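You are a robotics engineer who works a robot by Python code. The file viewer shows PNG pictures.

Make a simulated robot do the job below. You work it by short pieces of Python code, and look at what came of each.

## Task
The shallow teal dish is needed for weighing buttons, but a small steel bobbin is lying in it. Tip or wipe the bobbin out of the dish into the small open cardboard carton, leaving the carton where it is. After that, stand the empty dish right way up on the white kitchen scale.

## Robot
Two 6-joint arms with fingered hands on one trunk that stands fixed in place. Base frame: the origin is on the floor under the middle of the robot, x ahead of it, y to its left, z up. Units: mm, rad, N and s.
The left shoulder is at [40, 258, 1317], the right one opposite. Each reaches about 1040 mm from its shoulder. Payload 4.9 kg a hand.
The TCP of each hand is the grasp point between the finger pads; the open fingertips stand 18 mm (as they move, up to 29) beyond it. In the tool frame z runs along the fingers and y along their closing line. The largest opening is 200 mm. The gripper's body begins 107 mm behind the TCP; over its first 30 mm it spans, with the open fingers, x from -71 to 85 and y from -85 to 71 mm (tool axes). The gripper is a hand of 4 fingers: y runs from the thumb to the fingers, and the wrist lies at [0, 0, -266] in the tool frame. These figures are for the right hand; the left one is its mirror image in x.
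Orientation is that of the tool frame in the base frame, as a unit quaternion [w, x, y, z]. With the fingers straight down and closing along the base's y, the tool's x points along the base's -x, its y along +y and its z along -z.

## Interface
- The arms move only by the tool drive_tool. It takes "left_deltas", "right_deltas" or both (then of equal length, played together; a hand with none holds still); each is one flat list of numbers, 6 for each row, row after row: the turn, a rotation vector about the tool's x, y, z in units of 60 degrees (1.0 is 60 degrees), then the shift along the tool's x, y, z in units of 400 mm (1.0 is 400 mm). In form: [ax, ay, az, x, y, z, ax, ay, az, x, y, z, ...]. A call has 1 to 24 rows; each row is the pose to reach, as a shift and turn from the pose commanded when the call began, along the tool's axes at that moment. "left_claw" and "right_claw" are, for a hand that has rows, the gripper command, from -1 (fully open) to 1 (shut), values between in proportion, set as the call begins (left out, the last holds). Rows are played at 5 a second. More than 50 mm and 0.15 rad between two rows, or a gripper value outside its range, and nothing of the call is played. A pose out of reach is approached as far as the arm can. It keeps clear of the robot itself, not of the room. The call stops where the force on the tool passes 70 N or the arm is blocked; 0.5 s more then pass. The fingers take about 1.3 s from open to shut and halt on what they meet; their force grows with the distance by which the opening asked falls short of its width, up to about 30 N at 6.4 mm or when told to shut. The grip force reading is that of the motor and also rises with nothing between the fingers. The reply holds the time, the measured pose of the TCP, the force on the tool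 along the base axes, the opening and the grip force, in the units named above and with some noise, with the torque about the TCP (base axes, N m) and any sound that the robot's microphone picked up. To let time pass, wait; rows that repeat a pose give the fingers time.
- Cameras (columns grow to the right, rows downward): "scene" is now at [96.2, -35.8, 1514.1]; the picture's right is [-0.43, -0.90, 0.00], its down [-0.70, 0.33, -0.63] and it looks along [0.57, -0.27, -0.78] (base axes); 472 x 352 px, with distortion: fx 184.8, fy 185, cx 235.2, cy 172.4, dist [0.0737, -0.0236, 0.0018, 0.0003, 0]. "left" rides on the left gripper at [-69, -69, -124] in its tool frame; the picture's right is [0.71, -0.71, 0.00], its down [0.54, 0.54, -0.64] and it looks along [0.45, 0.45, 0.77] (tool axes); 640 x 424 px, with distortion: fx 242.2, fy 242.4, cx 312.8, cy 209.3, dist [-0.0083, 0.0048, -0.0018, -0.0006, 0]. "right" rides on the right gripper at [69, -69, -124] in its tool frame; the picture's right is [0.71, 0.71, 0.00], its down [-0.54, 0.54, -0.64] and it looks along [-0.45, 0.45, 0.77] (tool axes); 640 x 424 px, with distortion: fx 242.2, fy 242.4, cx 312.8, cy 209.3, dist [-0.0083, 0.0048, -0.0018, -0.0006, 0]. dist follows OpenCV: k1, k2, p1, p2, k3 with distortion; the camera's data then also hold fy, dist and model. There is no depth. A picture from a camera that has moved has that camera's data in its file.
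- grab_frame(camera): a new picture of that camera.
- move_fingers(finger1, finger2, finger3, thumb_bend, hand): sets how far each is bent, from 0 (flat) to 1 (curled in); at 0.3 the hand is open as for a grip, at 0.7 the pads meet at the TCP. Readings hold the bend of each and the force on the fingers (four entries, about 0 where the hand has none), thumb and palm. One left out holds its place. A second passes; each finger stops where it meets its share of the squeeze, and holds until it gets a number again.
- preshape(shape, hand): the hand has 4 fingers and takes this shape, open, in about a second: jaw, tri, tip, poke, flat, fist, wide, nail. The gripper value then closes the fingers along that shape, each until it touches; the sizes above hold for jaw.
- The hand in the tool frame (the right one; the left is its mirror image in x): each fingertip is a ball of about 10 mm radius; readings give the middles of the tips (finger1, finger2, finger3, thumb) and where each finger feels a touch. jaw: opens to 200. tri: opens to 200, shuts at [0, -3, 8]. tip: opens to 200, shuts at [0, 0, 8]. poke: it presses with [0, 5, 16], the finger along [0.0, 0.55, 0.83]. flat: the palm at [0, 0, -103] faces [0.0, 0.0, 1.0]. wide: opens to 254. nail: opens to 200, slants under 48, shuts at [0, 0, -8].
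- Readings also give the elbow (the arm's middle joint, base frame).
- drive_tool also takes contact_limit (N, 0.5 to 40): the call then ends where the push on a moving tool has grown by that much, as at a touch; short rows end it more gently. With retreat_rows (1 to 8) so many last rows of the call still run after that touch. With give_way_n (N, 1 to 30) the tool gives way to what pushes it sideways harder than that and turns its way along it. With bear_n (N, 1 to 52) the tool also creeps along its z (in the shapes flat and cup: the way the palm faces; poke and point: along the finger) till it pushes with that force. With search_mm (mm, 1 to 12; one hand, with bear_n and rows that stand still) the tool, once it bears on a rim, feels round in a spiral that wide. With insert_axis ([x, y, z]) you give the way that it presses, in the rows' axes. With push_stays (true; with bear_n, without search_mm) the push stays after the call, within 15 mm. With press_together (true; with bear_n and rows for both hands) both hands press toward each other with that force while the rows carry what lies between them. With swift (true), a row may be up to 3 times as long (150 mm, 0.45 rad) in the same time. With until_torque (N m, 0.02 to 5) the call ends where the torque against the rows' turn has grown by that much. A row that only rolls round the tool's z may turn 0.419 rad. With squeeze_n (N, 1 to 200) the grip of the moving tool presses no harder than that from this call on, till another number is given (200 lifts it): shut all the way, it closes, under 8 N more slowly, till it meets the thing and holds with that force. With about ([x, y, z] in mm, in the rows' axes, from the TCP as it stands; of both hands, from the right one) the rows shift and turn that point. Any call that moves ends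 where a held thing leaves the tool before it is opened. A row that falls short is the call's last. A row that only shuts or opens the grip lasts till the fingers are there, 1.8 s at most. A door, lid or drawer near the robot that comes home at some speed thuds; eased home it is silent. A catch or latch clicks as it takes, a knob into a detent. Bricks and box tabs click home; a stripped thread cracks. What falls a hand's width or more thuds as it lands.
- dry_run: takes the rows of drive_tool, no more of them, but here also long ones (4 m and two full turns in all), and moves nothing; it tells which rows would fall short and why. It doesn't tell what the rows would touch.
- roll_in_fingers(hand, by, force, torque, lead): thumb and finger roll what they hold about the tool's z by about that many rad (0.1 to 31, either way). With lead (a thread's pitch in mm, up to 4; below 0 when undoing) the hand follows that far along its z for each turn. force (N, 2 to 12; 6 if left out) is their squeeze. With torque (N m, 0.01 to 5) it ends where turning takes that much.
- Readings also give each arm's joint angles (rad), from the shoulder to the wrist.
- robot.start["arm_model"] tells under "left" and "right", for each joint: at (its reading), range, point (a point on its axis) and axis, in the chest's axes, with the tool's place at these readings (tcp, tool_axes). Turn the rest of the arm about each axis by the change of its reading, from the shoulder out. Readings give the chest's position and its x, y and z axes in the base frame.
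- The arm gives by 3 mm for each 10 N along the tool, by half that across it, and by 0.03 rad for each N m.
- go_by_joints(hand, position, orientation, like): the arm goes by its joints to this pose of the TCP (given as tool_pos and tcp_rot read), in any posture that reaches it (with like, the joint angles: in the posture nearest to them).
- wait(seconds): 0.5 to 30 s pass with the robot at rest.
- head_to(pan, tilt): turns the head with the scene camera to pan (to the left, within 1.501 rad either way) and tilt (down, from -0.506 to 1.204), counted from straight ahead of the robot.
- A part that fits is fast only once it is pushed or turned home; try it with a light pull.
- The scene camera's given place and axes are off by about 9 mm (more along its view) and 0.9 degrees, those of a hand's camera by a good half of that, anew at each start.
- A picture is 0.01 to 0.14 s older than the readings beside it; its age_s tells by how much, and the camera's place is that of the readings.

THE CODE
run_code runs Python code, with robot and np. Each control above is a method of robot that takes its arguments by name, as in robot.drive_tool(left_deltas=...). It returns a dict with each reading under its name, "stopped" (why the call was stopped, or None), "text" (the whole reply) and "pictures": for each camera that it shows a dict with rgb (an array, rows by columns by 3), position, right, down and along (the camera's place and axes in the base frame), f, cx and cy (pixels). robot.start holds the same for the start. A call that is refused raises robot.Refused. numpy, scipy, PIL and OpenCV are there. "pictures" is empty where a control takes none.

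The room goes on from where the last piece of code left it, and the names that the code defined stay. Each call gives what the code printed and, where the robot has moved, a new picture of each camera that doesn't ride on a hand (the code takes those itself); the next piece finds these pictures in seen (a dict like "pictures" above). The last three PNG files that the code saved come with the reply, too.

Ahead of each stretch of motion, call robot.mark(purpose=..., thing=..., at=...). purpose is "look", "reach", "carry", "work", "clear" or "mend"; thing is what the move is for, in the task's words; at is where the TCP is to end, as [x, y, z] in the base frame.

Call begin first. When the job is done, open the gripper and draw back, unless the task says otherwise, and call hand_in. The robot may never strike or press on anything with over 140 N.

Request:
begin()

```text
The code runs in /workdir/runs/start0.
time: 0.0
left_tool_pos: [736.9, 258.4, 893.9]
left_tcp_rot: [0.0, 0.0, 1.0, 0.001]
left_wrist_force: [0.8, -0.4, 0.4]
left_torque: [0.01, 0.02, 0.0]
left_opening: 199.6
left_finger_force: 0.1
left_shape: jaw
left_bend: [0.3, 0.3, 0.3, 0.3]
left_finger forces: [0.1, 0.0, 0.1, 0.0, 0.0, 0.0]
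left_fingertips: [[-110.0, 0.7, 8.0], [0.3, 110.6, 8.3], [110.6, 0.3, 7.9], [0.2, -110.1, 8.1]]
left_joint angles: [0.85, 0.0, 0.0, 0.965, 0.829, -2.283, 2.4]
left_elbow: [339.0, 257.1, 1094.7]
right_tool_pos: [486.6, -553.9, 1016.1]
right_tcp_rot: [0.0, 0.266, 0.964, 0.0]
right_wrist_force: [-0.5, 0.0, -0.8]
right_torque: [-0.02, 0.01, -0.04]
right_opening: 199.6
right_finger_force: 0.0
right_shape: jaw
right_bend: [0.3, 0.3, 0.3, 0.3]
right_finger forces: [0.0, 0.1, 0.1, 0.0, 0.0, 0.0]
right_fingertips: [[109.5, 0.0, 8.2], [0.0, 109.0, 8.5], [-110.0, -0.7, 7.8], [-0.2, -110.5, 8.3]]
right_joint angles: [-0.37, 1.984, 0.0, 1.778, -1.614, 1.326, 1.944]
right_elbow: [123.3, -600.2, 1443.3]
chest position: [-0.2, -0.8, 1315.9]
chest axes: [[1.0, 0.0, 0.0], [0.0, 1.0, 0.0], [0.0, 0.0, 1.0]]
head pan, tilt: [-0.44, 0.888]
at 0 s; pictures: scene
```

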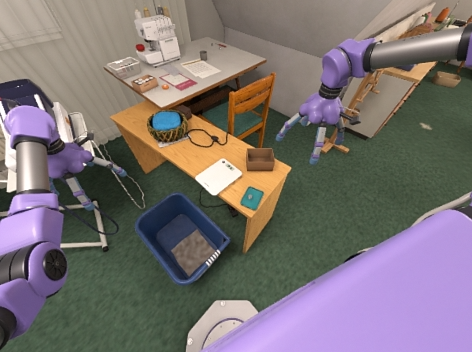

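```python
import numpy as np, cv2, json
from PIL import Image
s=robot.start
print(s.keys())
for k,v in s['pictures'].items():
    print(k,{a:(b if a!='rgb' else b.shape) for a,b in v.items()})
print(s['arm_model'])
P={}
for c in ['scene','left','right']:
    r=robot.grab_frame(camera=c)
    P[c]=r['pictures'][c]
    print(c,{a:(b if a!='rgb' else b.shape) for a,b in P[c].items()})
def up(p,name,box=None,k=3):
    im=Image.fromarray(p['rgb'] if isinstance(p,dict) else p)
    if box: im=im.crop(box)
    im=im.resize((int(im.width*k),int(im.height*k)),Image.BICUBIC); im.save(name)
up(P['scene'],'s.png',(150,100,330,270),6)
up(P['right'],'r.png',None,2)
up(P['left'],'l.png',None,2)
```

```text
dict_keys(['stopped', 'text', 'time', 'left_tool_pos', 'left_tcp_rot', 'left_wrist_force', 'left_torque', 'left_opening', 'left_finger_force', 'left_shape', 'left_bend', 'left_finger forces', 'left_fingertips', 'left_joint angles', 'left_elbow', 'right_tool_pos', 'right_tcp_rot', 'right_wrist_force', 'right_torque', 'right_opening', 'right_finger_force', 'right_shape', 'right_bend', 'right_finger forces', 'right_fingertips', 'right_joint angles', 'right_elbow', 'chest position', 'chest axes', 'head pan, tilt', 'pictures', 'arm_model'])
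scene {'position': array([  96.2,  -35.8, 1514.1]), 'right': array([-0.4258, -0.9048,  0.    ]), 'down': array([-0.7021,  0.3304, -0.6308]), 'along': array([ 0.5708, -0.2686, -0.7759]), 'f': 184.8, 'cx': 235.2, 'cy': 172.4, 'fy': 185.0, 'dist': array([ 0.0737, -0.0236,  0.0018,  0.0003,  0.    ]), 'model': 'radial', 'age_s': 0.101, 'rgb': (352, 472, 3)}
right {'position': array([ 392.2, -579.2, 1140.6]), 'right': array([-2.462e-01,  9.693e-01,  6.000e-04]), 'down': array([0.7418, 0.188 , 0.6437]), 'along': array([ 0.6238,  0.159 , -0.7652]), 'f': 242.2, 'cx': 312.8, 'cy': 209.3, 'fy': 242.4, 'dist': array([-0.0083,  0.0048, -0.0018, -0.0006,  0.    ]), 'model': 'radial', 'age_s': 0.105, 'rgb': (424, 640, 3)}
left {'position': array([ 806. ,  189. , 1016.5]), 'right': array([-0.707 , -0.7073, -0.0011]), 'down': array([-0.542 ,  0.5406,  0.6434]), 'along': array([-0.4545,  0.4555, -0.7654]), 'f': 242.2, 'cx': 312.8, 'cy': 209.3, 'fy': 242.4, 'dist': array([-0.0083,  0.0048, -0.0018, -0.0006,  0.    ]), 'model': 'radial', 'age_s': 0.099, 'rgb': (424, 640, 3)}
{'left': {'at': [0.8498, -0.00017, 0.0, 0.96464, 0.82868, -2.28341, 2.39983], 'range': [[-1.15192, 2.96706], [-0.40143, 2.56563], [0.0, 0.0], [0.03491, 2.51327], [-2.86234, 2.86234], [-2.86234, 2.86234], [-3.00197, 3.00197]], 'point': [[40.0, 181.6, 0.0], [40.0, 258.1, 0.0], [124.1, 258.1, -73.9], [341.9, 258.1, -221.7], [473.4, 258.0, -222.8], [735.9, 258.0, -157.6], [736.0, 258.1, -212.6]], 'axis': [[0.0, -1.0, 0.0], [0.6602, 0.0, 0.7511], [0.0, 0.0, 0.0], [-0.0001, -1.0, 0.0001], [-0.9705, 0.0001, -0.2412], [-0.6394, -0.5851, 0.4988], [-0.0011, -0.0012, 1.0]], 'slides': [False, False, False, False, False, False, False], 'tcp': [736.2, 258.3, -423.3], 'tool_axes': [[-1.0, 0.0007, -0.0011], [0.0007, 1.0, 0.0012], [0.0011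, 0.0012, -1.0]]}, 'right': {'at': [-0.37053, 1.98409, 0.0, 1.77919, -1.61426, 1.3261, 1.94517], 'range': [[-1.15192, 2.96706], [-0.40143, 2.56563], [0.0, 0.0], [0.03491, 2.51327], [-2.86234, 2.86234], [-2.86234, 2.86234], [-3.00197, 3.00197]], 'point': [[40.0, -181.7, 0.0], [40.0, -258.1, 0.0], [56.3, -360.7, 41.9], [124.8, -599.9, 127.8], [248.1, -605.1, 82.4], [486.6, -553.9, -34.4], [486.6, -553.9, -89.4]], 'axis': [[0.0, -1.0, 0.0], [-0.9321, 0.0, 0.3622], [0.0, 0.0, 0.0], [0.3317, 0.4016, 0.8537], [0.8819, 0.1895, -0.4318], [0.1387, 0.8548, -0.5001], [0.0, 0.0001, -1.0]], 'slides': [False, False, False, False, False, False, False], 'tcp': [486.6, -553.8, -300.2], 'tool_axes': [[-0.8602, 0.51, 0.0001], [0.51, 0.8602, 0.0], [0.0, 0.0001, -1.0]]}}
scene {'position': array([  96.2,  -35.8, 1514.1]), 'right': array([-0.4258, -0.9048,  0.    ]), 'down': array([-0.7021,  0.3304, -0.6308]), 'along': array([ 0.5708, -0.2686, -0.7759]), 'f': 184.8, 'cx': 235.2, 'cy': 172.4, 'fy': 185.0, 'dist': array([ 0.0737, -0.0236,  0.0018,  0.0003,  0.    ]), 'model': 'radial', 'age_s': 0.101, 'rgb': (352, 472, 3)}
left {'position': array([ 806. ,  189. , 1016.5]), 'right': array([-0.707 , -0.7073, -0.0011]), 'down': array([-0.542 ,  0.5406,  0.6434]), 'along': array([-0.4545,  0.4555, -0.7654]), 'f': 242.2, 'cx': 312.8, 'cy': 209.3, 'fy': 242.4, 'dist': array([-0.0083,  0.0048, -0.0018, -0.0006,  0.    ]), 'model': 'radial', 'age_s': 0.099, 'rgb': (424, 640, 3)}
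right {'position': array([ 392.2, -579.2, 1140.6]), 'right': array([-2.462e-01,  9.693e-01,  6.000e-04]), 'down': array([0.7418, 0.188 , 0.6437]), 'along': array([ 0.6238,  0.159 , -0.7652]), 'f': 242.2, 'cx': 312.8, 'cy': 209.3, 'fy': 242.4, 'dist': array([-0.0083,  0.0048, -0.0018, -0.0006,  0.    ]), 'model': 'radial', 'age_s': 0.105, 'rgb': (424, 640, 3)}
at 0 s; pictures: s.png, r.png, l.png
```

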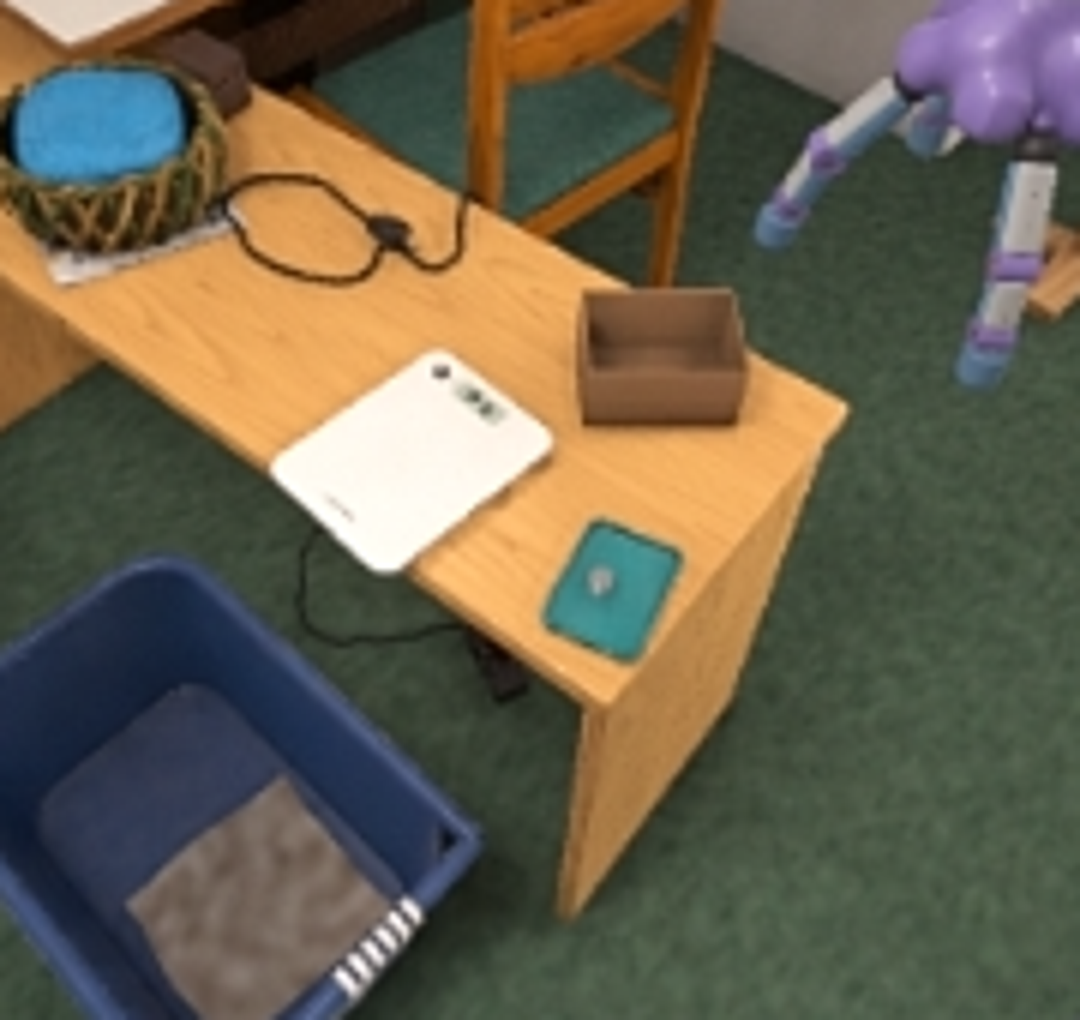

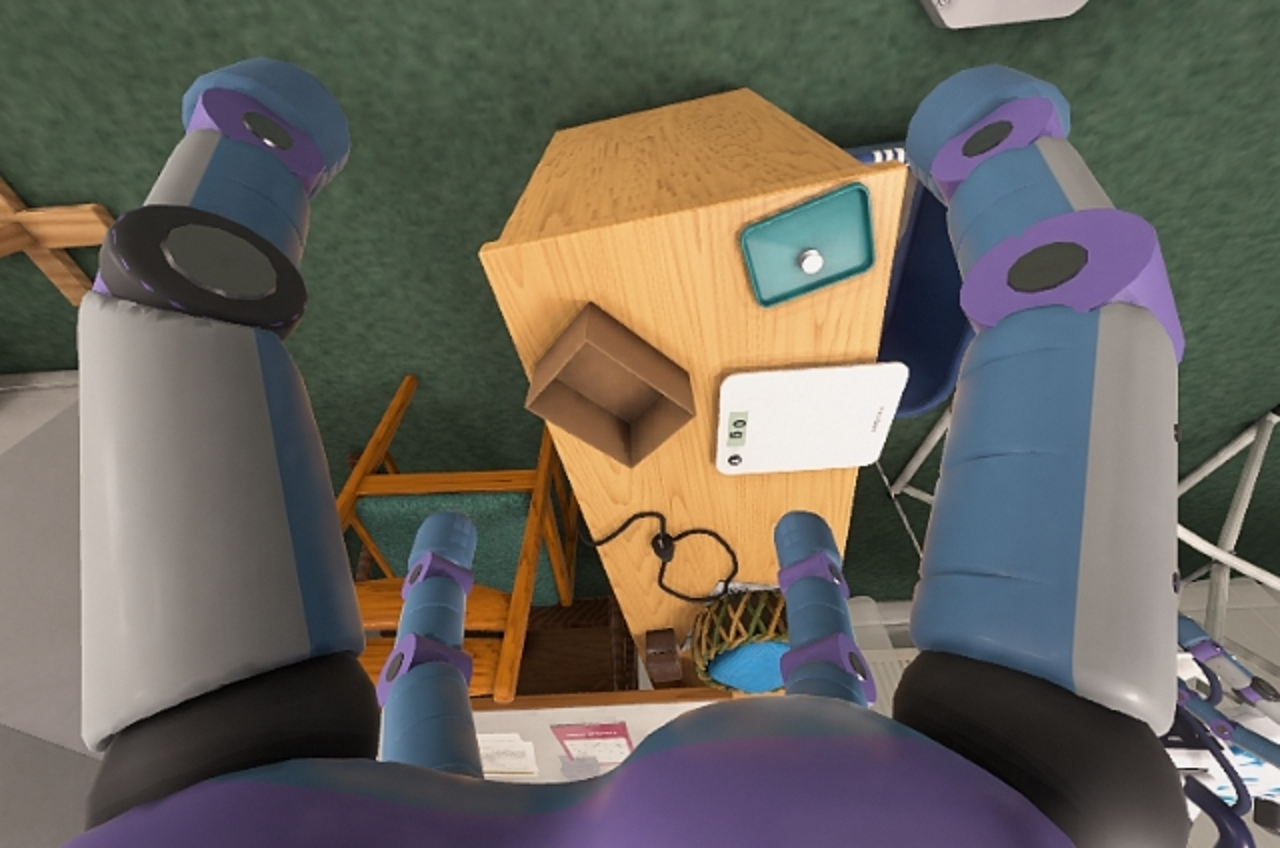

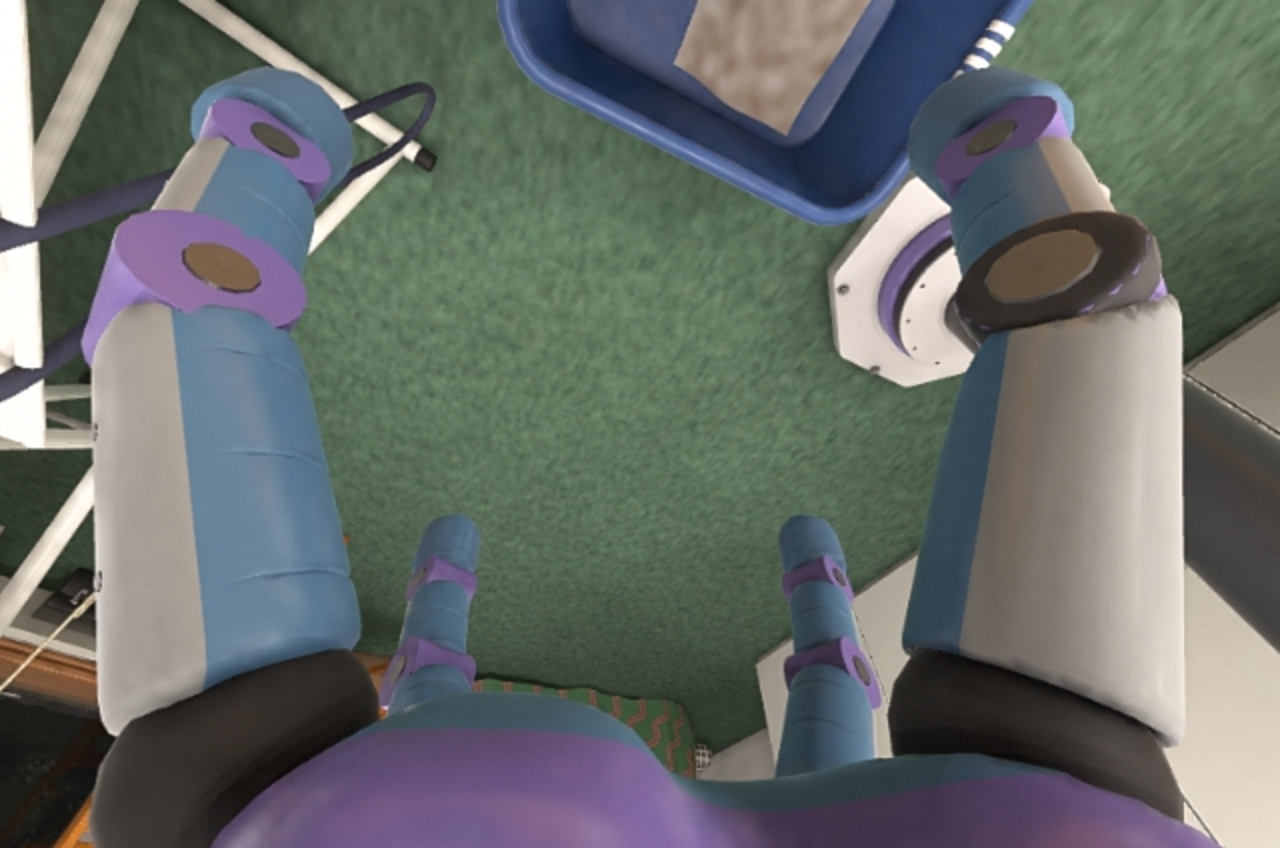

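```python
def avg(c,n=8):
    ps=[robot.grab_frame(camera=c)['pictures'][c] for i in range(n)]
    p=dict(ps[-1]); p['rgb']=np.mean([q['rgb'].astype(float) for q in ps],0).round().astype(np.uint8)
    return p
S0=avg('scene'); R0=avg('right')
def grid(p,name,box,k,step=10,pts=None):
    im=Image.fromarray(p['rgb']).crop(box); im=im.resize((im.width*k,im.height*k),Image.BICUBIC)
    a=np.array(im).copy()
    for x in range((box[0]//step+1)*step,box[2],step):
        X=int((x-box[0]+.5)*k); cv2.line(a,(X,0),(X,8),(255,255,0),1); cv2.putText(a,str(x),(X-12,20),0,0.4,(255,255,0),1)
    for y in range((box[1]//step+1)*step,box[3],step):
        Y=int((y-box[1]+.5)*k); cv2.line(a,(0,Y),(8,Y),(255,255,0),1); cv2.putText(a,str(y),(10,Y+4),0,0.4,(255,255,0),1)
    if pts is not None:
        for u,v in pts:
            cv2.circle(a,(int((u-box[0]+.5)*k),int((v-box[1]+.5)*k)),3,(255,0,0),-1)
    Image.fromarray(a).save(name)
grid(S0,'s.png',(185,135,305,230),10)
grid(R0,'r.png',(230,70,470,250),6)
print(robot.grab_frame(camera='scene')['text'])
```

```text
taken
at 0 s; pictures: s.png, r.png
```

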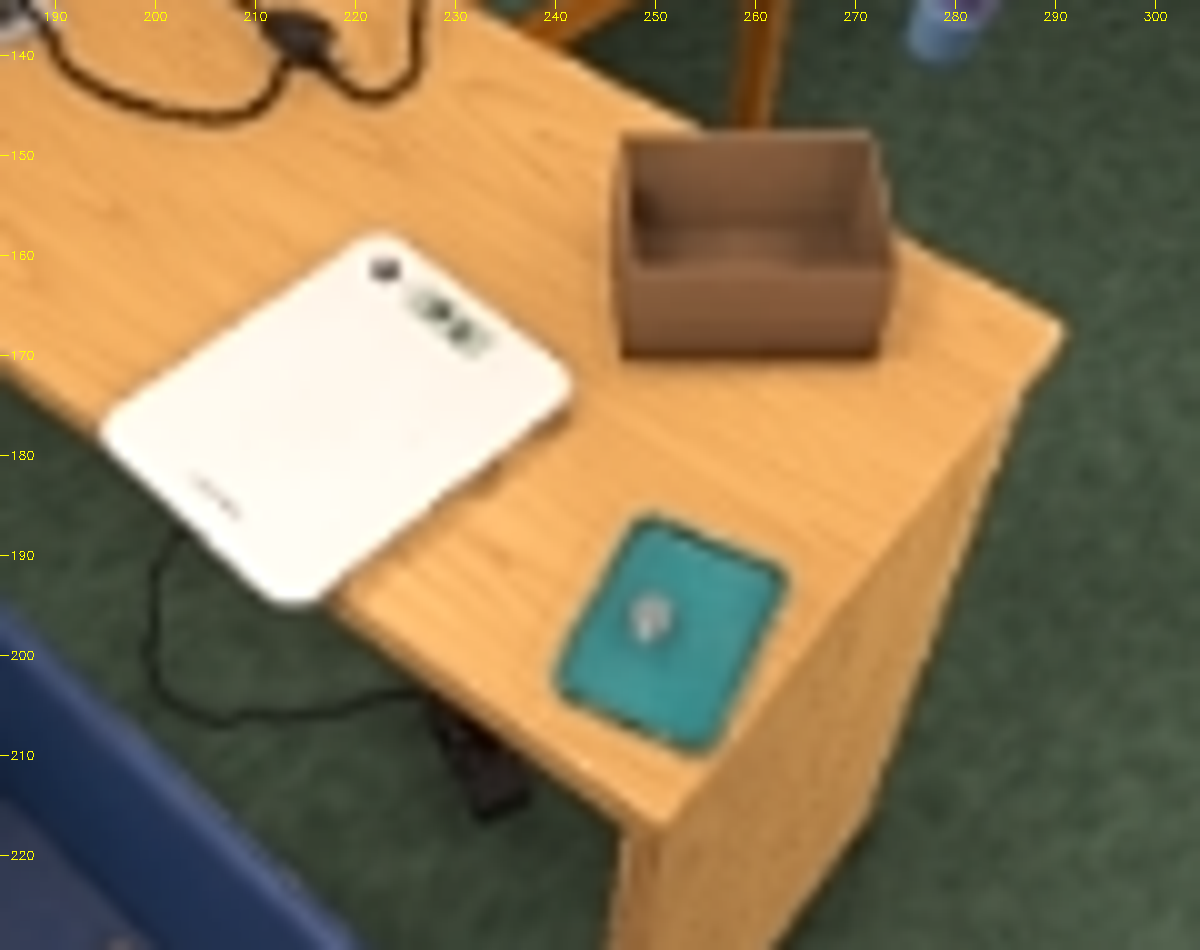

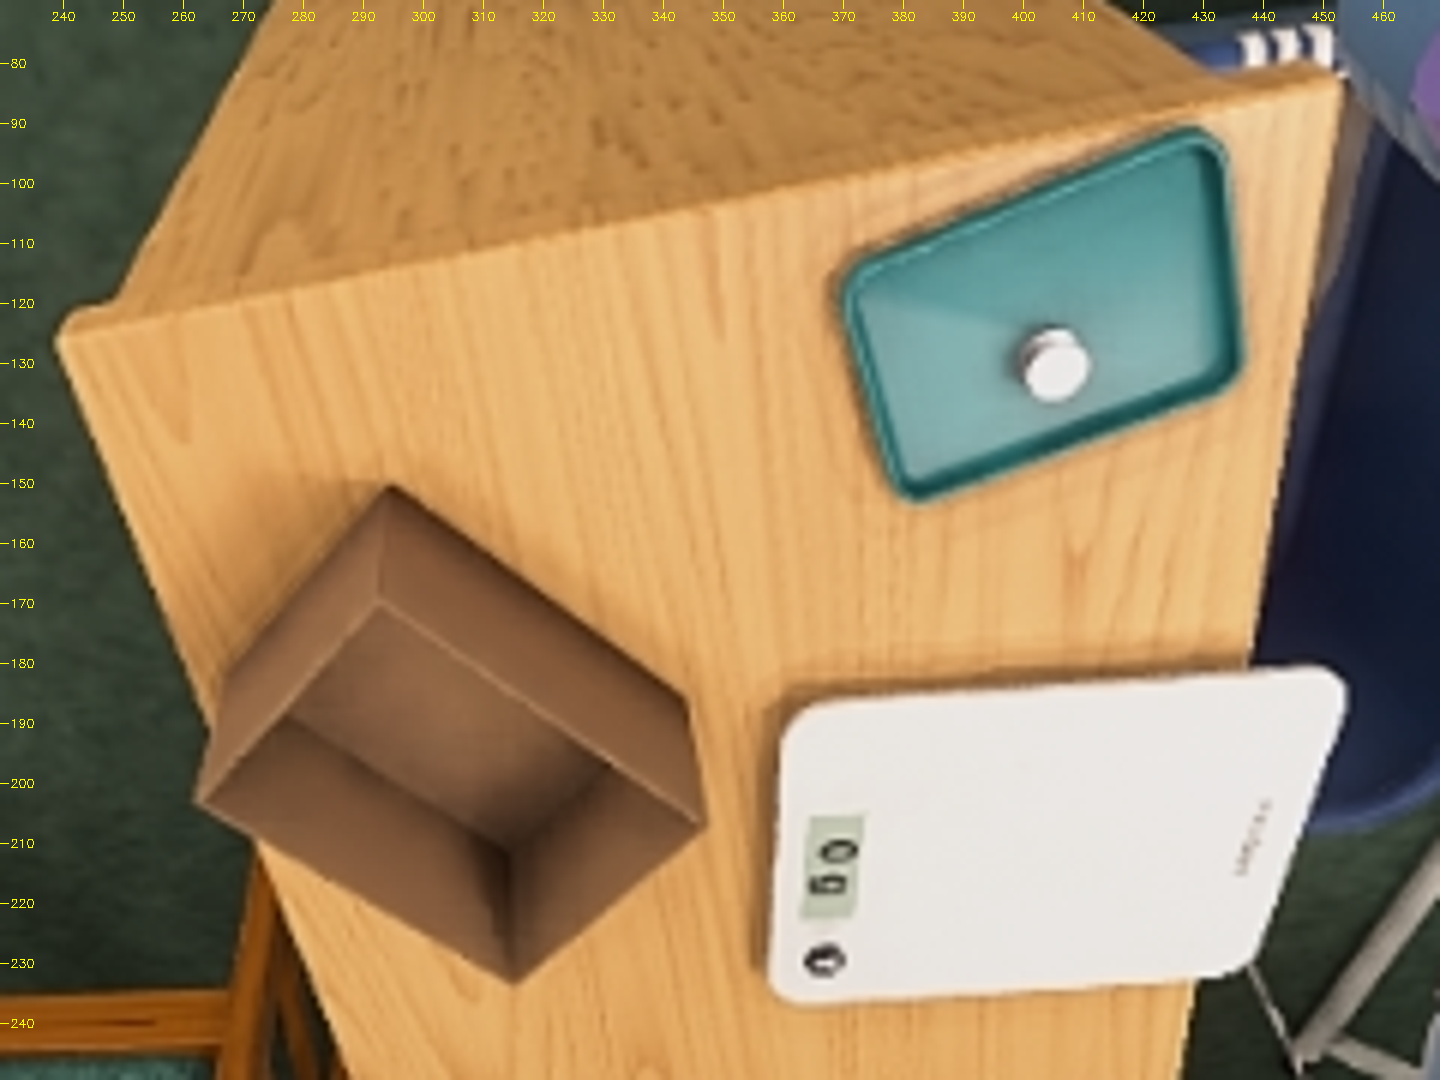

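```python
from scipy.spatial.transform import Rotation as Rot
from scipy.optimize import least_squares
np.set_printoptions(precision=3,suppress=True)
def KK(p): return np.array([[p['f'],0,p['cx']],[0,p['fy'],p['cy']],[0,0,1.]])
def RR(p): 
    M=np.array([p['right'],p['down'],p['along']],float); u,s_,vt=np.linalg.svd(M); return u@vt
def ray(p,uv):
    n=cv2.undistortPoints(np.array([[uv]],float),KK(p),np.array(p['dist'],float))[0,0]
    d=RR(p).T@np.array([n[0],n[1],1]); return np.array(p['position'],float),d/np.linalg.norm(d)
def proj(p,X):
    X=np.atleast_2d(np.array(X,float)); c=(X-p['position'])@RR(p).T
    return cv2.projectPoints(c,np.zeros(3),np.zeros(3),KK(p),np.array(p['dist'],float))[0][:,0]
def tri(obs):
    A=np.zeros((3,3));b=np.zeros(3);L=[]
    for p,uv in obs:
        o,d=ray(p,uv);M=np.eye(3)-np.outer(d,d);A+=M;b+=M@o;L.append((M,o))
    X=np.linalg.solve(A,b); return X,[round(float(np.linalg.norm(M@(X-o))),1) for M,o in L]
def onz(p,uv,z):
    o,d=ray(p,uv); return o+d*(z-o[2])/d[2]
sp=lambda x,y:(185+x/10-.5,135+y/10-.5)
rp=lambda x,y:(230+x/6-.5,70+y/6-.5)
pairs={'desk_far':((1066,328),(55,343)),'desk_near':((660,825),(1343,85)),
'bobbin':((650,612),(1056,369)),
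'cart_top_nr':((893,266),(380,600)),'cart_top_nl':((615,266),(706,826)),'cart_top_fl':((622,133),(515,986)),'cart_top_fr':((871,133),(195,800)),
'cart_bot_nr':((877,360),(390,484)),'cart_bot_nl':((621,360),(686,699)),
'button':((385,269),(824,960)),'disp':((448,321),(832,867)),'logo':((218,498),(1252,838)),
'dish_a':((645,515),(905,497)),'dish_b':((787,573),(848,278)),'dish_c':((705,753),(1210,135)),'dish_d':((556,690),(1238,380)),
'floor_near':((0,0),(0,0))}
for k,(a,b) in pairs.items():
    if k=='floor_near':continue
    print(k,*tri([(S0,sp(*a)),(R0,rp(*b))]))
print(tri([(S0,(244.3,252.5)),(R0,(373,44))]), tri([(S0,(271.5,215.5)),(R0,(277.5,65.5))]))
```

```text
desk_far [ 635.422 -684.971  618.207] [6.0, 6.0]
desk_near [ 440.904 -287.848  632.739] [4.6, 4.6]
bobbin [ 545.751 -337.836  646.263] [6.2, 6.2]
cart_top_nr [ 658.932 -554.123  710.568] [7.6, 7.6]
cart_top_nl [ 733.163 -409.531  703.062] [8.3, 8.3]
cart_top_fl [ 830.249 -462.373  708.583] [5.9, 5.9]
cart_top_fr [ 767.75  -607.057  702.696] [6.6, 6.6]
cart_bot_nr [ 655.242 -555.633  629.637] [6.6, 6.6]
cart_bot_nl [ 723.783 -412.713  627.107] [6.9, 6.9]
button [ 842.043 -303.612  643.779] [7.0, 7.0]
disp [ 785.811 -322.639  643.008] [7.0, 7.0]
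logo [ 718.877 -148.601  646.578] [5.4, 5.4]
dish_a [ 606.376 -366.914  641.442] [6.3, 6.3]
dish_b [ 536.095 -420.016  643.934] [7.3, 7.3]
dish_c [ 463.176 -325.469  641.275] [4.3, 4.3]
dish_d [ 531.535 -271.244  639.964] [2.5, 2.5]
(array([ 461.579, -300.485,  -62.786]), [14.0, 14.0]) (array([ 636.03 , -669.886,  -55.768]), [15.7, 15.7])
at 0 s; pictures: none, as the robot has not moved
```

```python
def Rq(q): return Rot.from_quat([q[1],q[2],q[3],q[0]]).as_matrix()
def tips_w(r,h):
    return np.array(r[h+'_tool_pos'])+np.array(r[h+'_fingertips'])@Rq(r[h+'_tcp_rot']).T
tr=tips_w(s,'right'); tl=tips_w(s,'left')
print(tr,proj(S0,tr),tl,proj(S0,tl),proj(R0,tr))
grid(S0,'s.png',(215,55,375,180),8,pts=proj(S0,tr))
grid(S0,'s2.png',(20,120,150,230),9,pts=proj(S0,tl))
grid(R0,'r.png',(60,0,580,360),3,step=20,pts=proj(R0,tr))
```

```text
[[ 392.595 -497.746 1007.9  ]
 [ 542.498 -460.324 1007.6  ]
 [ 580.676 -610.911 1008.3  ]
 [ 430.105 -648.866 1007.8  ]] [[314.816 161.156]
 [282.589 139.662]
 [306.671 124.394]
 [339.31  142.806]] [[846.9   259.116 885.901]
 [736.6   369.016 885.821]
 [626.3   258.716 886.001]
 [736.7   148.316 885.58 ]] [[101.802 164.974]
 [ 69.958 193.488]
 [103.226 205.151]
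 [132.235 174.291]] [[478.568  61.767]
 [400.79  263.589]
 [225.435 264.324]
 [149.589  59.437]]
at 0 s; pictures: s.png, s2.png, r.png
```

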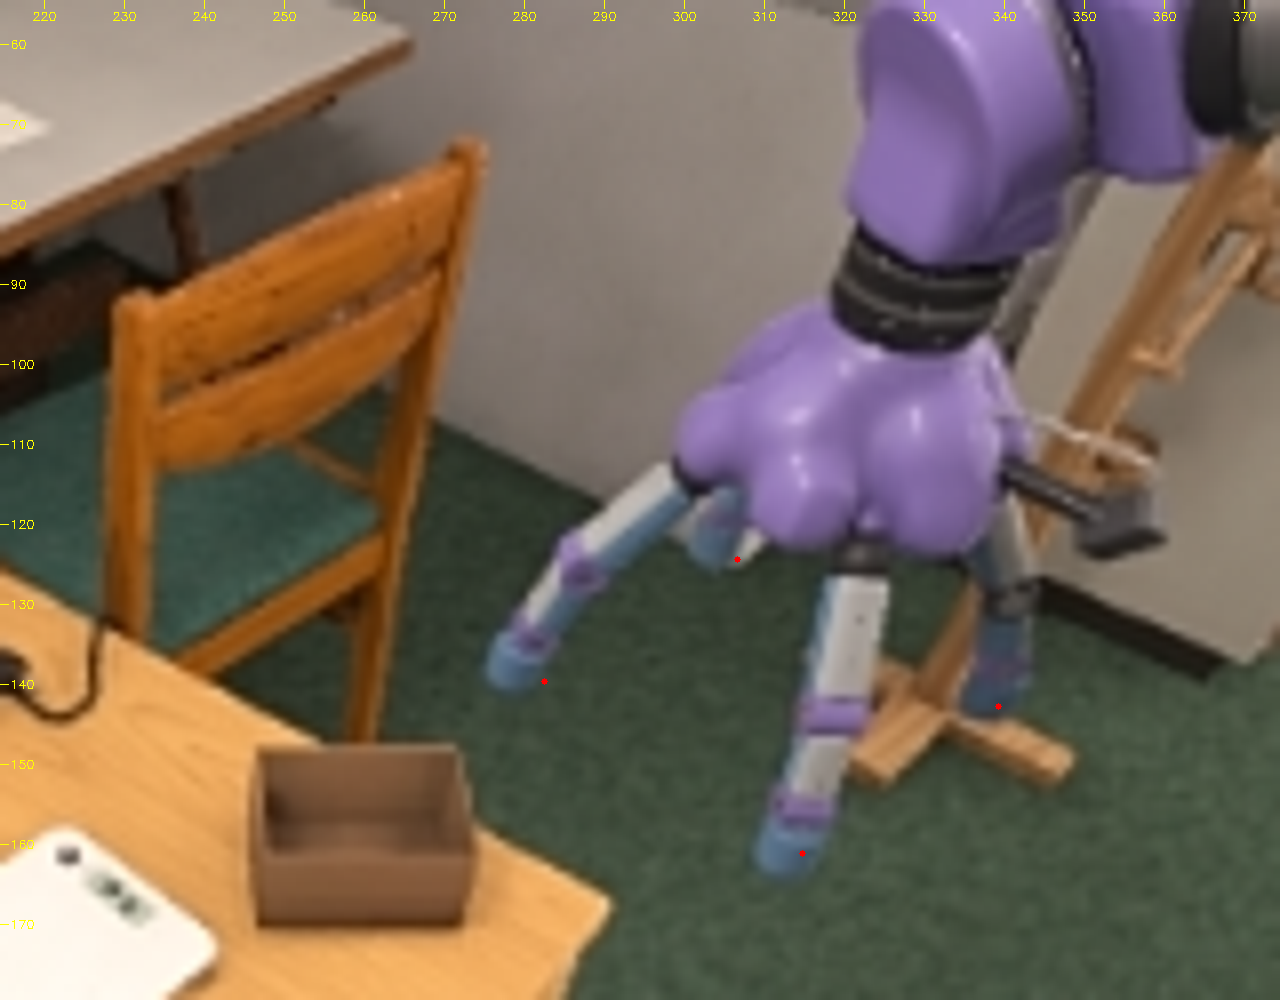

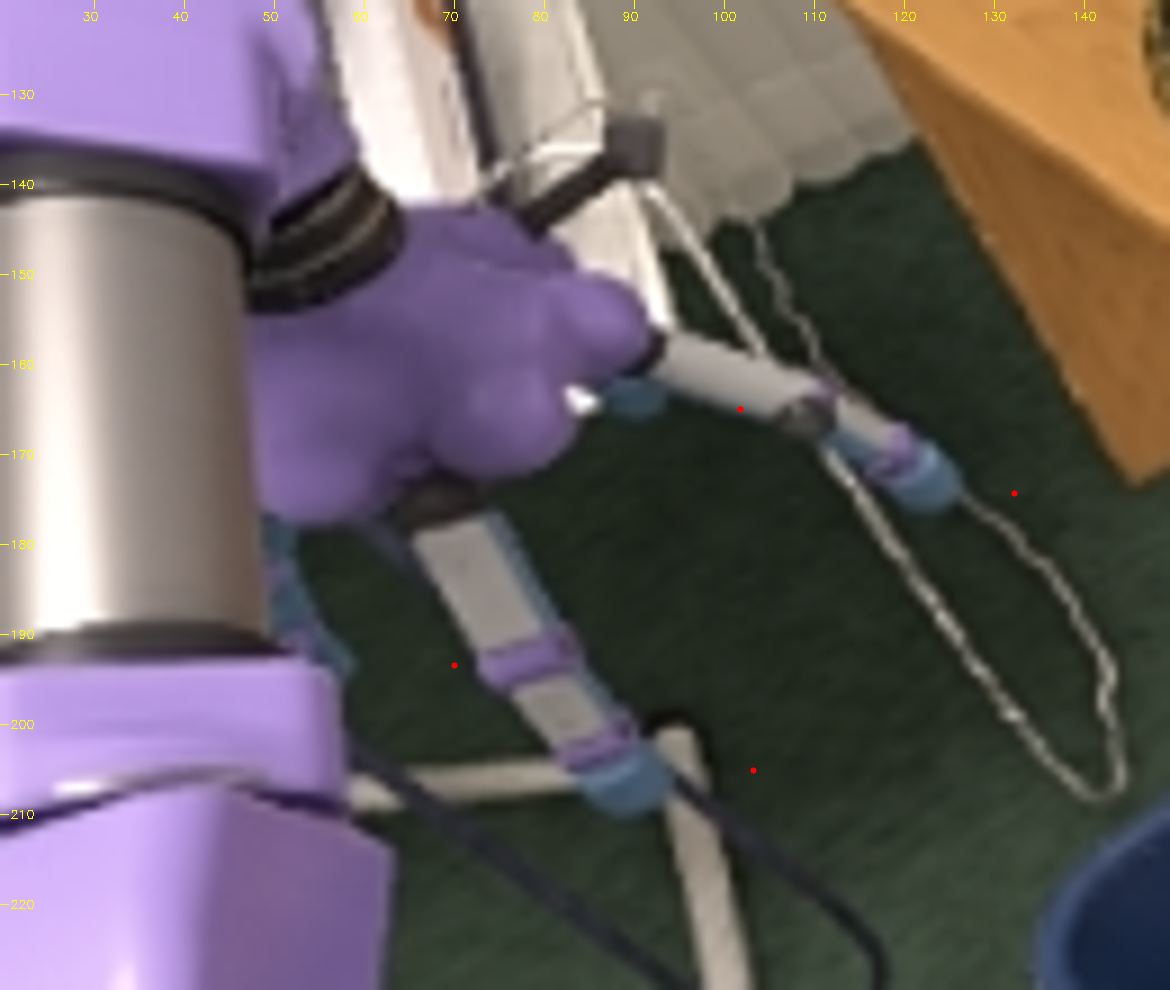

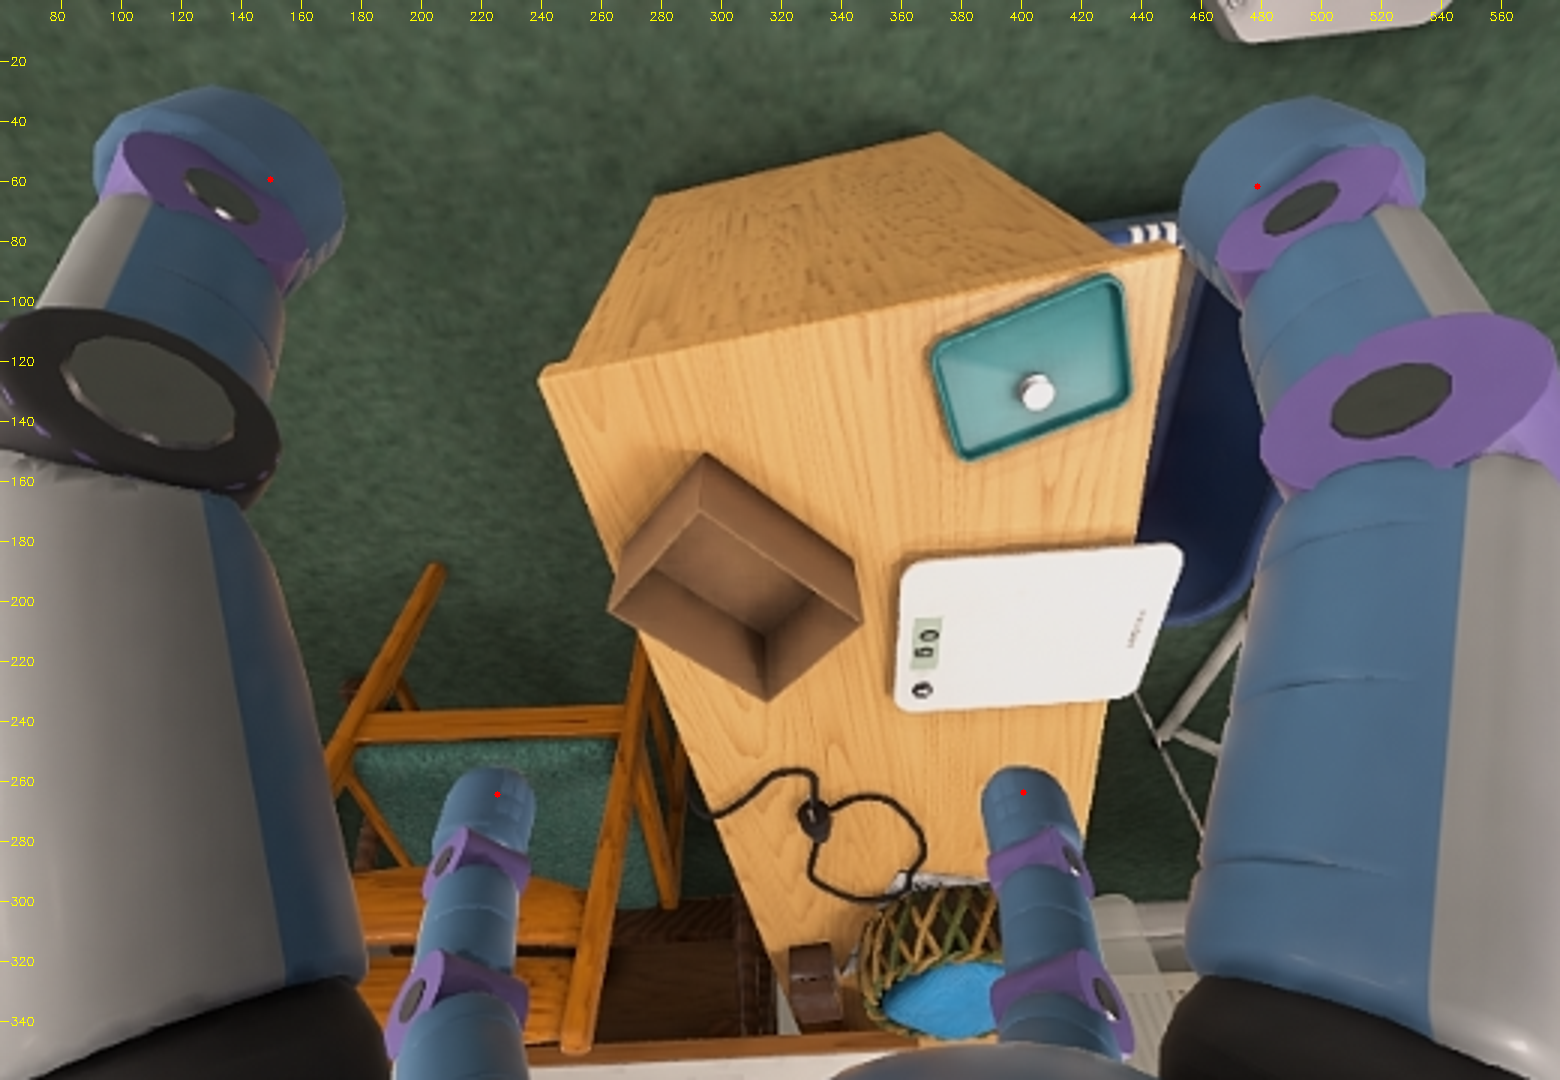

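```python
def corr(p,d):
    q=dict(p); M=RR(p); q['position']=np.array(p['position'])+M.T@d[3:6]
    M2=Rot.from_rotvec(d[:3]).as_matrix().T@M
    q['right'],q['down'],q['along']=M2; return q
obs={k:[('S',S0,sp(*a)),('R',R0,rp(*b))] for k,(a,b) in pairs.items() if k!='floor_near'}
obs['f1']=[('S',S0,(244.3,252.5)),('R',R0,(373,43.5))]
obs['chair_l']=[('S',S0,(231,92)),('R',R0,(251.5,348))]
obs['knot']=[('S',S0,(213.8,138)),('R',R0,(331,272.5))]
known=[('S',S0,tr[0],(313.3,160.3)),('S',S0,tr[1],(278.5,137.3)),('S',S0,tr[2],(303.5,122)),('S',S0,tr[3],(338.5,140.3)),
('S',S0,tl[0],(90.3,162.5)),('S',S0,tl[2],(89,206)),('S',S0,tl[3],(122.5,172.8))]
def bundle(obs,known,groups,floor=(),vert=(),w={'S':0.6,'R':0.6},verbose=True):
    ks=list(obs); X0=np.array([tri([(p,uv) for c,p,uv in obs[k]])[0] for k in ks])
    def f(x):
        d={'S':x[:6],'R':x[6:12]}; X=dict(zip(ks,x[12:].reshape(-1,3))); r=[]
        r+=list(x[:3]/0.012)+list(x[3:6]/np.array([7,7,20]))+list(x[6:9]/0.007)+list(x[9:12]/np.array([4,4,8]))
        cache={}
        def C(c,p):
            if id(p) not in cache: cache[id(p)]=corr(p,d[c])
            return cache[id(p)]
        for k in ks:
            for c,p,uv in obs[k]: r+=list((proj(C(c,p),X[k])[0]-uv)/w[c])
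        for c,p,Y,uv in known: r+=list((proj(C(c,p),Y)[0]-uv)/1.2)
        for g in groups:
            z=np.array([X[k][2] for k in g]); r+=list((z-z.mean())/0.7)
        for k in floor: r.append(X[k][2]/3)
        for a,b in vert: r+=list((X[a]-X[b])[:2]/1.)
        return np.array(r)
    o=least_squares(f,np.r_[np.zeros(12),X0.ravel()],x_scale=np.r_[[.01]*3,[5]*3,[.01]*3,[5]*3,[5]*X0.size],loss='soft_l1',f_scale=2)
    X=dict(zip(ks,o.x[12:].reshape(-1,3)))
    if verbose:
        print('cost',o.cost,'S',o.x[:6],'R',o.x[6:12])
        for k in ks: print(k,X[k].round(1),[ (proj(corr(p,o.x[:6] if c=='S' else o.x[6:12]),X[k])[0]-uv).round(1).tolist() for c,p,uv in obs[k]])
    return o.x[:6],o.x[6:12],X
groups=[['desk_far','desk_near','cart_bot_nr','cart_bot_nl'],['cart_top_nr','cart_top_nl','cart_top_fl','cart_top_fr'],['button','disp','logo'],['dish_a','dish_b','dish_c','dish_d']]
dS,dR,X=bundle(obs,known,groups,floor=['f1'],vert=[('cart_top_nr','cart_bot_nr'),('cart_top_nl','cart_bot_nl')])
for c,p,Y,uv in known: print(proj(corr(p,dS),Y)[0]-uv)
AM=s['arm_model']['right']; CH=np.array([0,0,1316.5])
def fk(q,full=False):
    R=np.eye(3);t=np.zeros(3);pts=[]
    for i in range(7):
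        a=np.array(AM['axis'][i]);p=np.array(AM['point'][i]); pts.append(R@p+t+CH)
        if i==2: continue
        Ri=Rot.from_rotvec(a/np.linalg.norm(a)*(q[i]-AM['at'][i])).as_matrix()
        t=t+R@(p-Ri@p);R=R@Ri
    T=np.array(AM['tool_axes']).T
    out=(R@np.array(AM['tcp'])+t+CH,R@T)
    return out+(np.array(pts),) if full else out
print(fk(s['right_joint angles'],True),Rq(s['right_tcp_rot']))
```

```text
cost 12.030787265026351 S [-0.005  0.02  -0.003  3.251  0.538 29.169] R [-0.003  0.004 -0.002  0.87  -3.24  -0.881]
desk_far [ 612.  -676.8  650.8] [[-0.0, -0.6], [0.1, -0.1]]
desk_near [ 431.7 -299.4  650.9] [[-0.2, 0.0], [-0.1, -0.1]]
bobbin [ 530.5 -348.4  666.3] [[0.1, 0.1], [-0.0, 0.1]]
cart_top_nr [ 635.1 -554.8  731.3] [[0.3, 0.3], [-0.2, -0.0]]
cart_top_nl [ 698.7 -419.6  731.3] [[1.2, 0.2], [0.2, 0.1]]
cart_top_fl [ 796.2 -466.5  731.3] [[-0.3, -0.1], [-0.1, -0.1]]
cart_top_fr [ 732.8 -602.2  731.3] [[0.1, -0.0], [0.0, 0.0]]
cart_bot_nr [ 635.  -555.2  650.8] [[-0.5, 0.1], [0.2, 0.1]]
cart_bot_nl [ 698.5 -419.6  650.8] [[-0.3, 0.1], [-0.1, 0.2]]
button [ 806.2 -317.4  670.4] [[-0.0, 0.0], [-0.0, -0.0]]
disp [ 753.  -335.8  670.4] [[0.2, -0.0], [0.1, 0.1]]
logo [ 693.  -169.6  670.4] [[-0.2, -0.2], [-0.0, -0.1]]
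dish_a [ 588.1 -376.   661.9] [[-0.1, 0.1], [-0.1, -0.0]]
dish_b [ 521.4 -426.8  661.9] [[0.1, 0.4], [-0.0, 0.1]]
dish_c [ 453.  -336.5  661.9] [[-0.1, -0.4], [0.1, -0.1]]
dish_d [ 519.  -284.6  661.9] [[-0.5, -0.9], [0.0, -0.3]]
f1 [ 443.9 -318.2   -0.1] [[0.6, 0.4], [0.1, 0.3]]
chair_l [1209.4 -559.1  850.3] [[0.0, -0.2], [0.0, -0.1]]
knot [1033.  -348.7  660.8] [[0.0, 0.2], [-0.0, 0.1]]
[-0.372 -0.414]
[1.24 0.27]
[0.866 0.088]
[-0.732  0.834]
[-0.737  0.607]
[ 1.042 -0.274]
[-0.466  0.234]
(array([ 487.01 , -554.269, 1016.667]), array([[-0.86 ,  0.51 ,  0.001],
       [ 0.51 ,  0.86 ,  0.   ],
       [-0.001,  0.   , -1.   ]]), array([[  40.   , -181.7  , 1316.5  ],
       [  40.   , -258.1  , 1316.5  ],
       [  56.274, -360.704, 1358.4  ],
       [ 124.721, -599.913, 1444.316],
       [ 248.061, -605.257, 1399.042],
       [ 486.732, -554.343, 1282.467],
       [ 486.79 , -554.349, 1227.467]])) [[-0.858  0.513  0.   ]
 [ 0.513  0.858  0.   ]
 [ 0.     0.    -1.   ]]
at 0 s; pictures: none, as the robot has not moved
```

```python
RG=np.array(AM['range']); idx=[0,1,3,4,5,6]
def ik(p,R,q0):
    q0=np.array(q0,float)
    def f(x):
        q=q0.copy();q[idx]=x;P_,R_=fk(q)
        return np.r_[P_-p,300*Rot.from_matrix(R_@R.T).as_rotvec(),0.5*(x-q0[idx])]
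    o=least_squares(f,np.clip(q0[idx],RG[idx,0]+1e-3,RG[idx,1]-1e-3),bounds=(RG[idx,0],RG[idx,1]))
    q=q0.copy();q[idx]=o.x;return q,np.linalg.norm(o.fun[:6])
def Rdown(yawy):
    a=np.radians(yawy); y=np.array([np.cos(a),np.sin(a),0]);z=np.array([0,0,-1.]);return np.c_[np.cross(y,z),y,z]
def Rz(d): return Rot.from_euler('z',d,degrees=True).as_matrix()
def interp(p0,R0_,p1,R1,n):
    rv=Rot.from_matrix(R1@R0_.T).as_rotvec()
    return [(p0+(p1-p0)*t,Rot.from_rotvec(rv*t).as_matrix()@R0_) for t in np.linspace(0,1,n+1)[1:]]
def follow(path,q):
    Q=[];E=[]
    for p,R in path:
        q,e=ik(p,R,q);Q.append(q);E.append(e)
    return np.array(Q),np.array(E)
q0=np.array(s['right_joint angles']); p0=np.array(s['right_tool_pos']); Rs=Rq(s['right_tcp_rot'])
cart=np.array([715.7,-510.8,731.3]); dish=np.array([520,-356,680.])
def pourR(low_t,head,tilt):
    # low_t: angle of the low direction in tool xy; head: world heading of fingers when tipped
    l=np.array([np.cos(np.radians(low_t)),np.sin(np.radians(low_t)),0])
    R=Rdown(90); w=R@l; R=Rz(head+180-np.degrees(np.arctan2(w[1],w[0])))@R
    h=np.array([np.cos(np.radians(head)),np.sin(np.radians(head)),0])
    ax=np.cross([0,0,-1],h)
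    return Rot.from_rotvec(ax*np.radians(tilt)).as_matrix()@R,l
for yaw in [38,128,-52]:
    Q,E=follow(interp(p0,Rs,dish,Rdown(yaw),10),q0); qg=Q[-1]; print('grasp',yaw,qg,E.max().round(1),fk(qg,True)[2][3])
    for low in [45,135,225,315]:
      w=Rdown(yaw)@np.array([np.cos(np.radians(low)),np.sin(np.radians(low)),0]); nat=(np.degrees(np.arctan2(w[1],w[0]))+360)%360-180
      for head in [-90,-60,-27,10,45,65]:
        dy=(head-nat+180)%360-180
        if abs(dy)>75: continue
        path=[]
        R,l=pourR(low,head,0); path+=interp(dish,Rdown(yaw),cart+[0,0,60]-R@(l*70),R,5)
        for t in np.arange(12,121,12):
            R,l=pourR(low,head,t); path.append((cart+[0,0,50]-R@(l*70+[0,0,15]),R))
        Q,E=follow(path,qg)
        print('  low',low,'head',head,'dy',round(dy),'err',E.max().round(1),'end',Q[-1][idx].round(2),'travel',np.abs(np.diff(np.vstack([qg,Q]),axis=0)).sum().round(1),'maxstep',np.abs(np.diff(Q[4:],axis=0)).max().round(2))
```

```text
grasp 38 [-1.152  2.566  0.     1.828 -1.011  0.119  2.885] 116.1 [ 339.236 -461.407 1413.842]
  low 45 head -90 dy 7 err 396.2 end [-1.15  2.57  1.71 -2.86  1.56  3.  ] travel 7.8 maxstep 0.48
  low 45 head -60 dy 37 err 368.0 end [-1.07  2.57  1.75 -2.86  1.33  3.  ] travel 9.1 maxstep 0.96
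  low 45 head -27 dy 70 err 380.2 end [-0.99  2.57  1.76 -2.86  1.02  3.  ] travel 10.7 maxstep 1.9
  low 225 head 10 dy -73 err 222.5 end [-1.15  1.98  1.72  1.42  1.48  0.28] travel 10.6 maxstep 0.92
  low 225 head 45 dy -38 err 251.1 end [-1.15  1.97  1.5   0.92  1.5   0.72] travel 7.1 maxstep 0.32
  low 225 head 65 dy -18 err 288.5 end [-1.15  2.01  1.39  0.68  1.6   0.88] travel 6.4 maxstep 0.2
  low 315 head -60 dy -53 err 295.8 end [-1.15  2.57  1.94  0.76 -1.94  2.67] travel 7.8 maxstep 1.19
  low 315 head -27 dy -20 err 247.3 end [-1.15  2.37  1.93  0.19 -1.82  2.6 ] travel 9.3 maxstep 1.01
  low 315 head 10 dy 17 err 222.5 end [-1.15  1.98  1.72  1.42  1.48 -1.29] travel 11.3 maxstep 0.92
  low 315 head 45 dy 52 err 251.1 end [-1.15  1.97  1.5   0.92  1.5  -0.85] travel 8.5 maxstep 0.32
  low 315 head 65 dy 72 err 288.5 end [-1.15  2.01  1.39  0.68  1.6  -0.69] travel 8.0 maxstep 0.2
grasp 128 [-1.152  2.566  0.     1.828 -1.009  0.119  1.313] 116.1 [ 339.236 -461.407 1413.842]
  low 45 head -60 dy -53 err 368.0 end [-1.07  2.57  1.75 -2.86  1.33  3.  ] travel 8.2 maxstep 0.96
  low 45 head -27 dy -20 err 380.2 end [-0.99  2.57  1.76 -2.86  1.02  3.  ] travel 9.2 maxstep 1.9
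  low 45 head 10 dy 17 err 222.4 end [-1.15  1.98  1.72  1.42  1.48 -2.86] travel 11.3 maxstep 0.92
  low 45 head 45 dy 52 err 251.0 end [-1.15  1.97  1.5   0.92  1.5  -2.42] travel 8.5 maxstep 0.32
  low 45 head 65 dy 72 err 288.4 end [-1.15  2.01  1.39  0.68  1.6  -2.26] travel 8.0 maxstep 0.2
  low 135 head -90 dy 7 err 395.2 end [-1.15  2.57  1.72 -2.86  1.54  1.54] travel 8.4 maxstep 0.48
  low 135 head -60 dy 37 err 364.4 end [-1.12  2.57  1.72 -2.86  1.31  1.62] travel 9.7 maxstep 0.97
  low 135 head -27 dy 70 err 377.4 end [-1.03  2.57  1.72 -2.86  1.02  1.61] travel 11.3 maxstep 2.31
  low 315 head 10 dy -73 err 222.5 end [-1.15  1.98  1.72  1.42  1.48 -1.29] travel 10.8 maxstep 0.92
  low 315 head 45 dy -38 err 251.1 end [-1.15  1.97  1.5   0.92  1.5  -0.85] travel 7.1 maxstep 0.32
  low 315 head 65 dy -18 err 288.5 end [-1.15  2.01  1.39  0.68  1.6  -0.69] travel 6.4 maxstep 0.2
grasp -52 [-1.152  2.566  0.     1.828  2.192 -0.119  1.372] 116.0 [ 339.236 -461.407 1413.842]
  low 135 head 10 dy -73 err 222.4 end [-1.15  1.98  1.72  1.42  1.48  1.85] travel 9.8 maxstep 1.18
  low 135 head 45 dy -38 err 251.0 end [-1.15  1.97  1.5   0.92  1.5   2.29] travel 9.8 maxstep 2.02
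  low 135 head 65 dy -18 err 202.9 end [ 0.77  0.59  0.03  2.86 -2.08  0.98] travel 12.9 maxstep 1.62
  low 225 head -60 dy -53 err 425.9 end [-1.    2.57  1.75  0.7  -1.11  3.  ] travel 7.5 maxstep 0.79
  low 225 head -27 dy -20 err 247.4 end [-1.15  2.37  1.93  2.18  1.82 -0.11] travel 7.9 maxstep 0.41
  low 225 head 10 dy 17 err 222.5 end [-1.15  1.98  1.72  1.42  1.48  0.28] travel 11.1 maxstep 1.54
  low 225 head 45 dy 52 err 251.1 end [-1.15  1.97  1.5   0.92  1.5   0.72] travel 10.7 maxstep 2.04
  low 225 head 65 dy 72 err 202.9 end [ 0.77  0.59  0.03  2.86 -2.08 -0.6 ] travel 14.0 maxstep 1.62
  low 315 head -90 dy 7 err 372.0 end [-1.15  2.57  1.89  1.02 -1.96  2.6 ] travel 8.4 maxstep 0.47
  low 315 head -60 dy 37 err 295.8 end [-1.15  2.57  1.94  0.76 -1.94  2.67] travel 10.2 maxstep 0.96
  low 315 head -27 dy 70 err 247.3 end [-1.15  2.37  1.93  2.18  1.82 -1.68] travel 9.0 maxstep 0.41
at 0 s; pictures: none, as the robot has not moved
```

```python
rng=np.random.default_rng(0)
def allik(p,R,n=30):
    sols=[]
    for i in range(n):
        q=np.zeros(7);q[idx]=rng.uniform(RG[idx,0],RG[idx,1]); q[0]=rng.uniform(-.5,1);q[1]=rng.uniform(0,1.5)
        q,e=ik(p,R,q); q,e=ik(p,R,q)
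        if e<1 and not any(np.abs(q-z).max()<.05 for z in sols): sols.append(q)
    return sols
GS={}
for yaw in [38,128,-52,-142]:
  GS[yaw]=allik(dish,Rdown(yaw),14)
  for qg in GS[yaw]:
    print('grasp',yaw,qg[idx].round(2),fk(qg,True)[2][3].round())
    for low in [45,135,225,315]:
      w=Rdown(yaw)@np.array([np.cos(np.radians(low)),np.sin(np.radians(low)),0]); nat=(np.degrees(np.arctan2(w[1],w[0]))+360)%360-180
      for head in [-120,-90,-60,-27,10,45]:
        dy=(head-nat+180)%360-180
        if abs(dy)>50: continue
        path=[]
        R,l=pourR(low,head,0); path+=interp(dish,Rdown(yaw),cart+[0,0,60]-R@(l*70),R,4)
        for t in np.arange(15,121,15):
            R,l=pourR(low,head,t); path.append((cart+[0,0,50]-R@(l*70+[0,0,15]),R))
        Q,E=follow(path,qg)
        if E.max()<15: print('  low',low,'head',head,'dy',round(dy),'err',E.max().round(1),'end',Q[-1][idx].round(2),'travel',np.abs(np.diff(np.vstack([qg,Q]),axis=0)).sum().round(1),'maxstep',np.abs(np.diff(Q[3:],axis=0)).max().round(2))
```

```text
grasp 38 [ 0.13  0.22  1.48  0.87 -1.97 -0.04] [ 121. -341.  960.]
grasp 38 [0.13 0.22 1.48 2.71 1.97 1.81] [ 121. -341.  960.]
grasp 128 [0.14 0.22 1.48 2.71 1.97 0.24] [ 121. -341.  960.]
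grasp 128 [ 0.14  0.22  1.48  0.87 -1.97 -1.61] [ 121. -341.  960.]
grasp -52 [ 0.13  0.22  1.48  0.87 -1.97  1.54] [ 121. -341.  960.]
grasp -52 [ 0.13  0.22  1.48  2.71  1.97 -2.9 ] [ 121. -340.  960.]
at 0 s; pictures: none, as the robot has not moved
```

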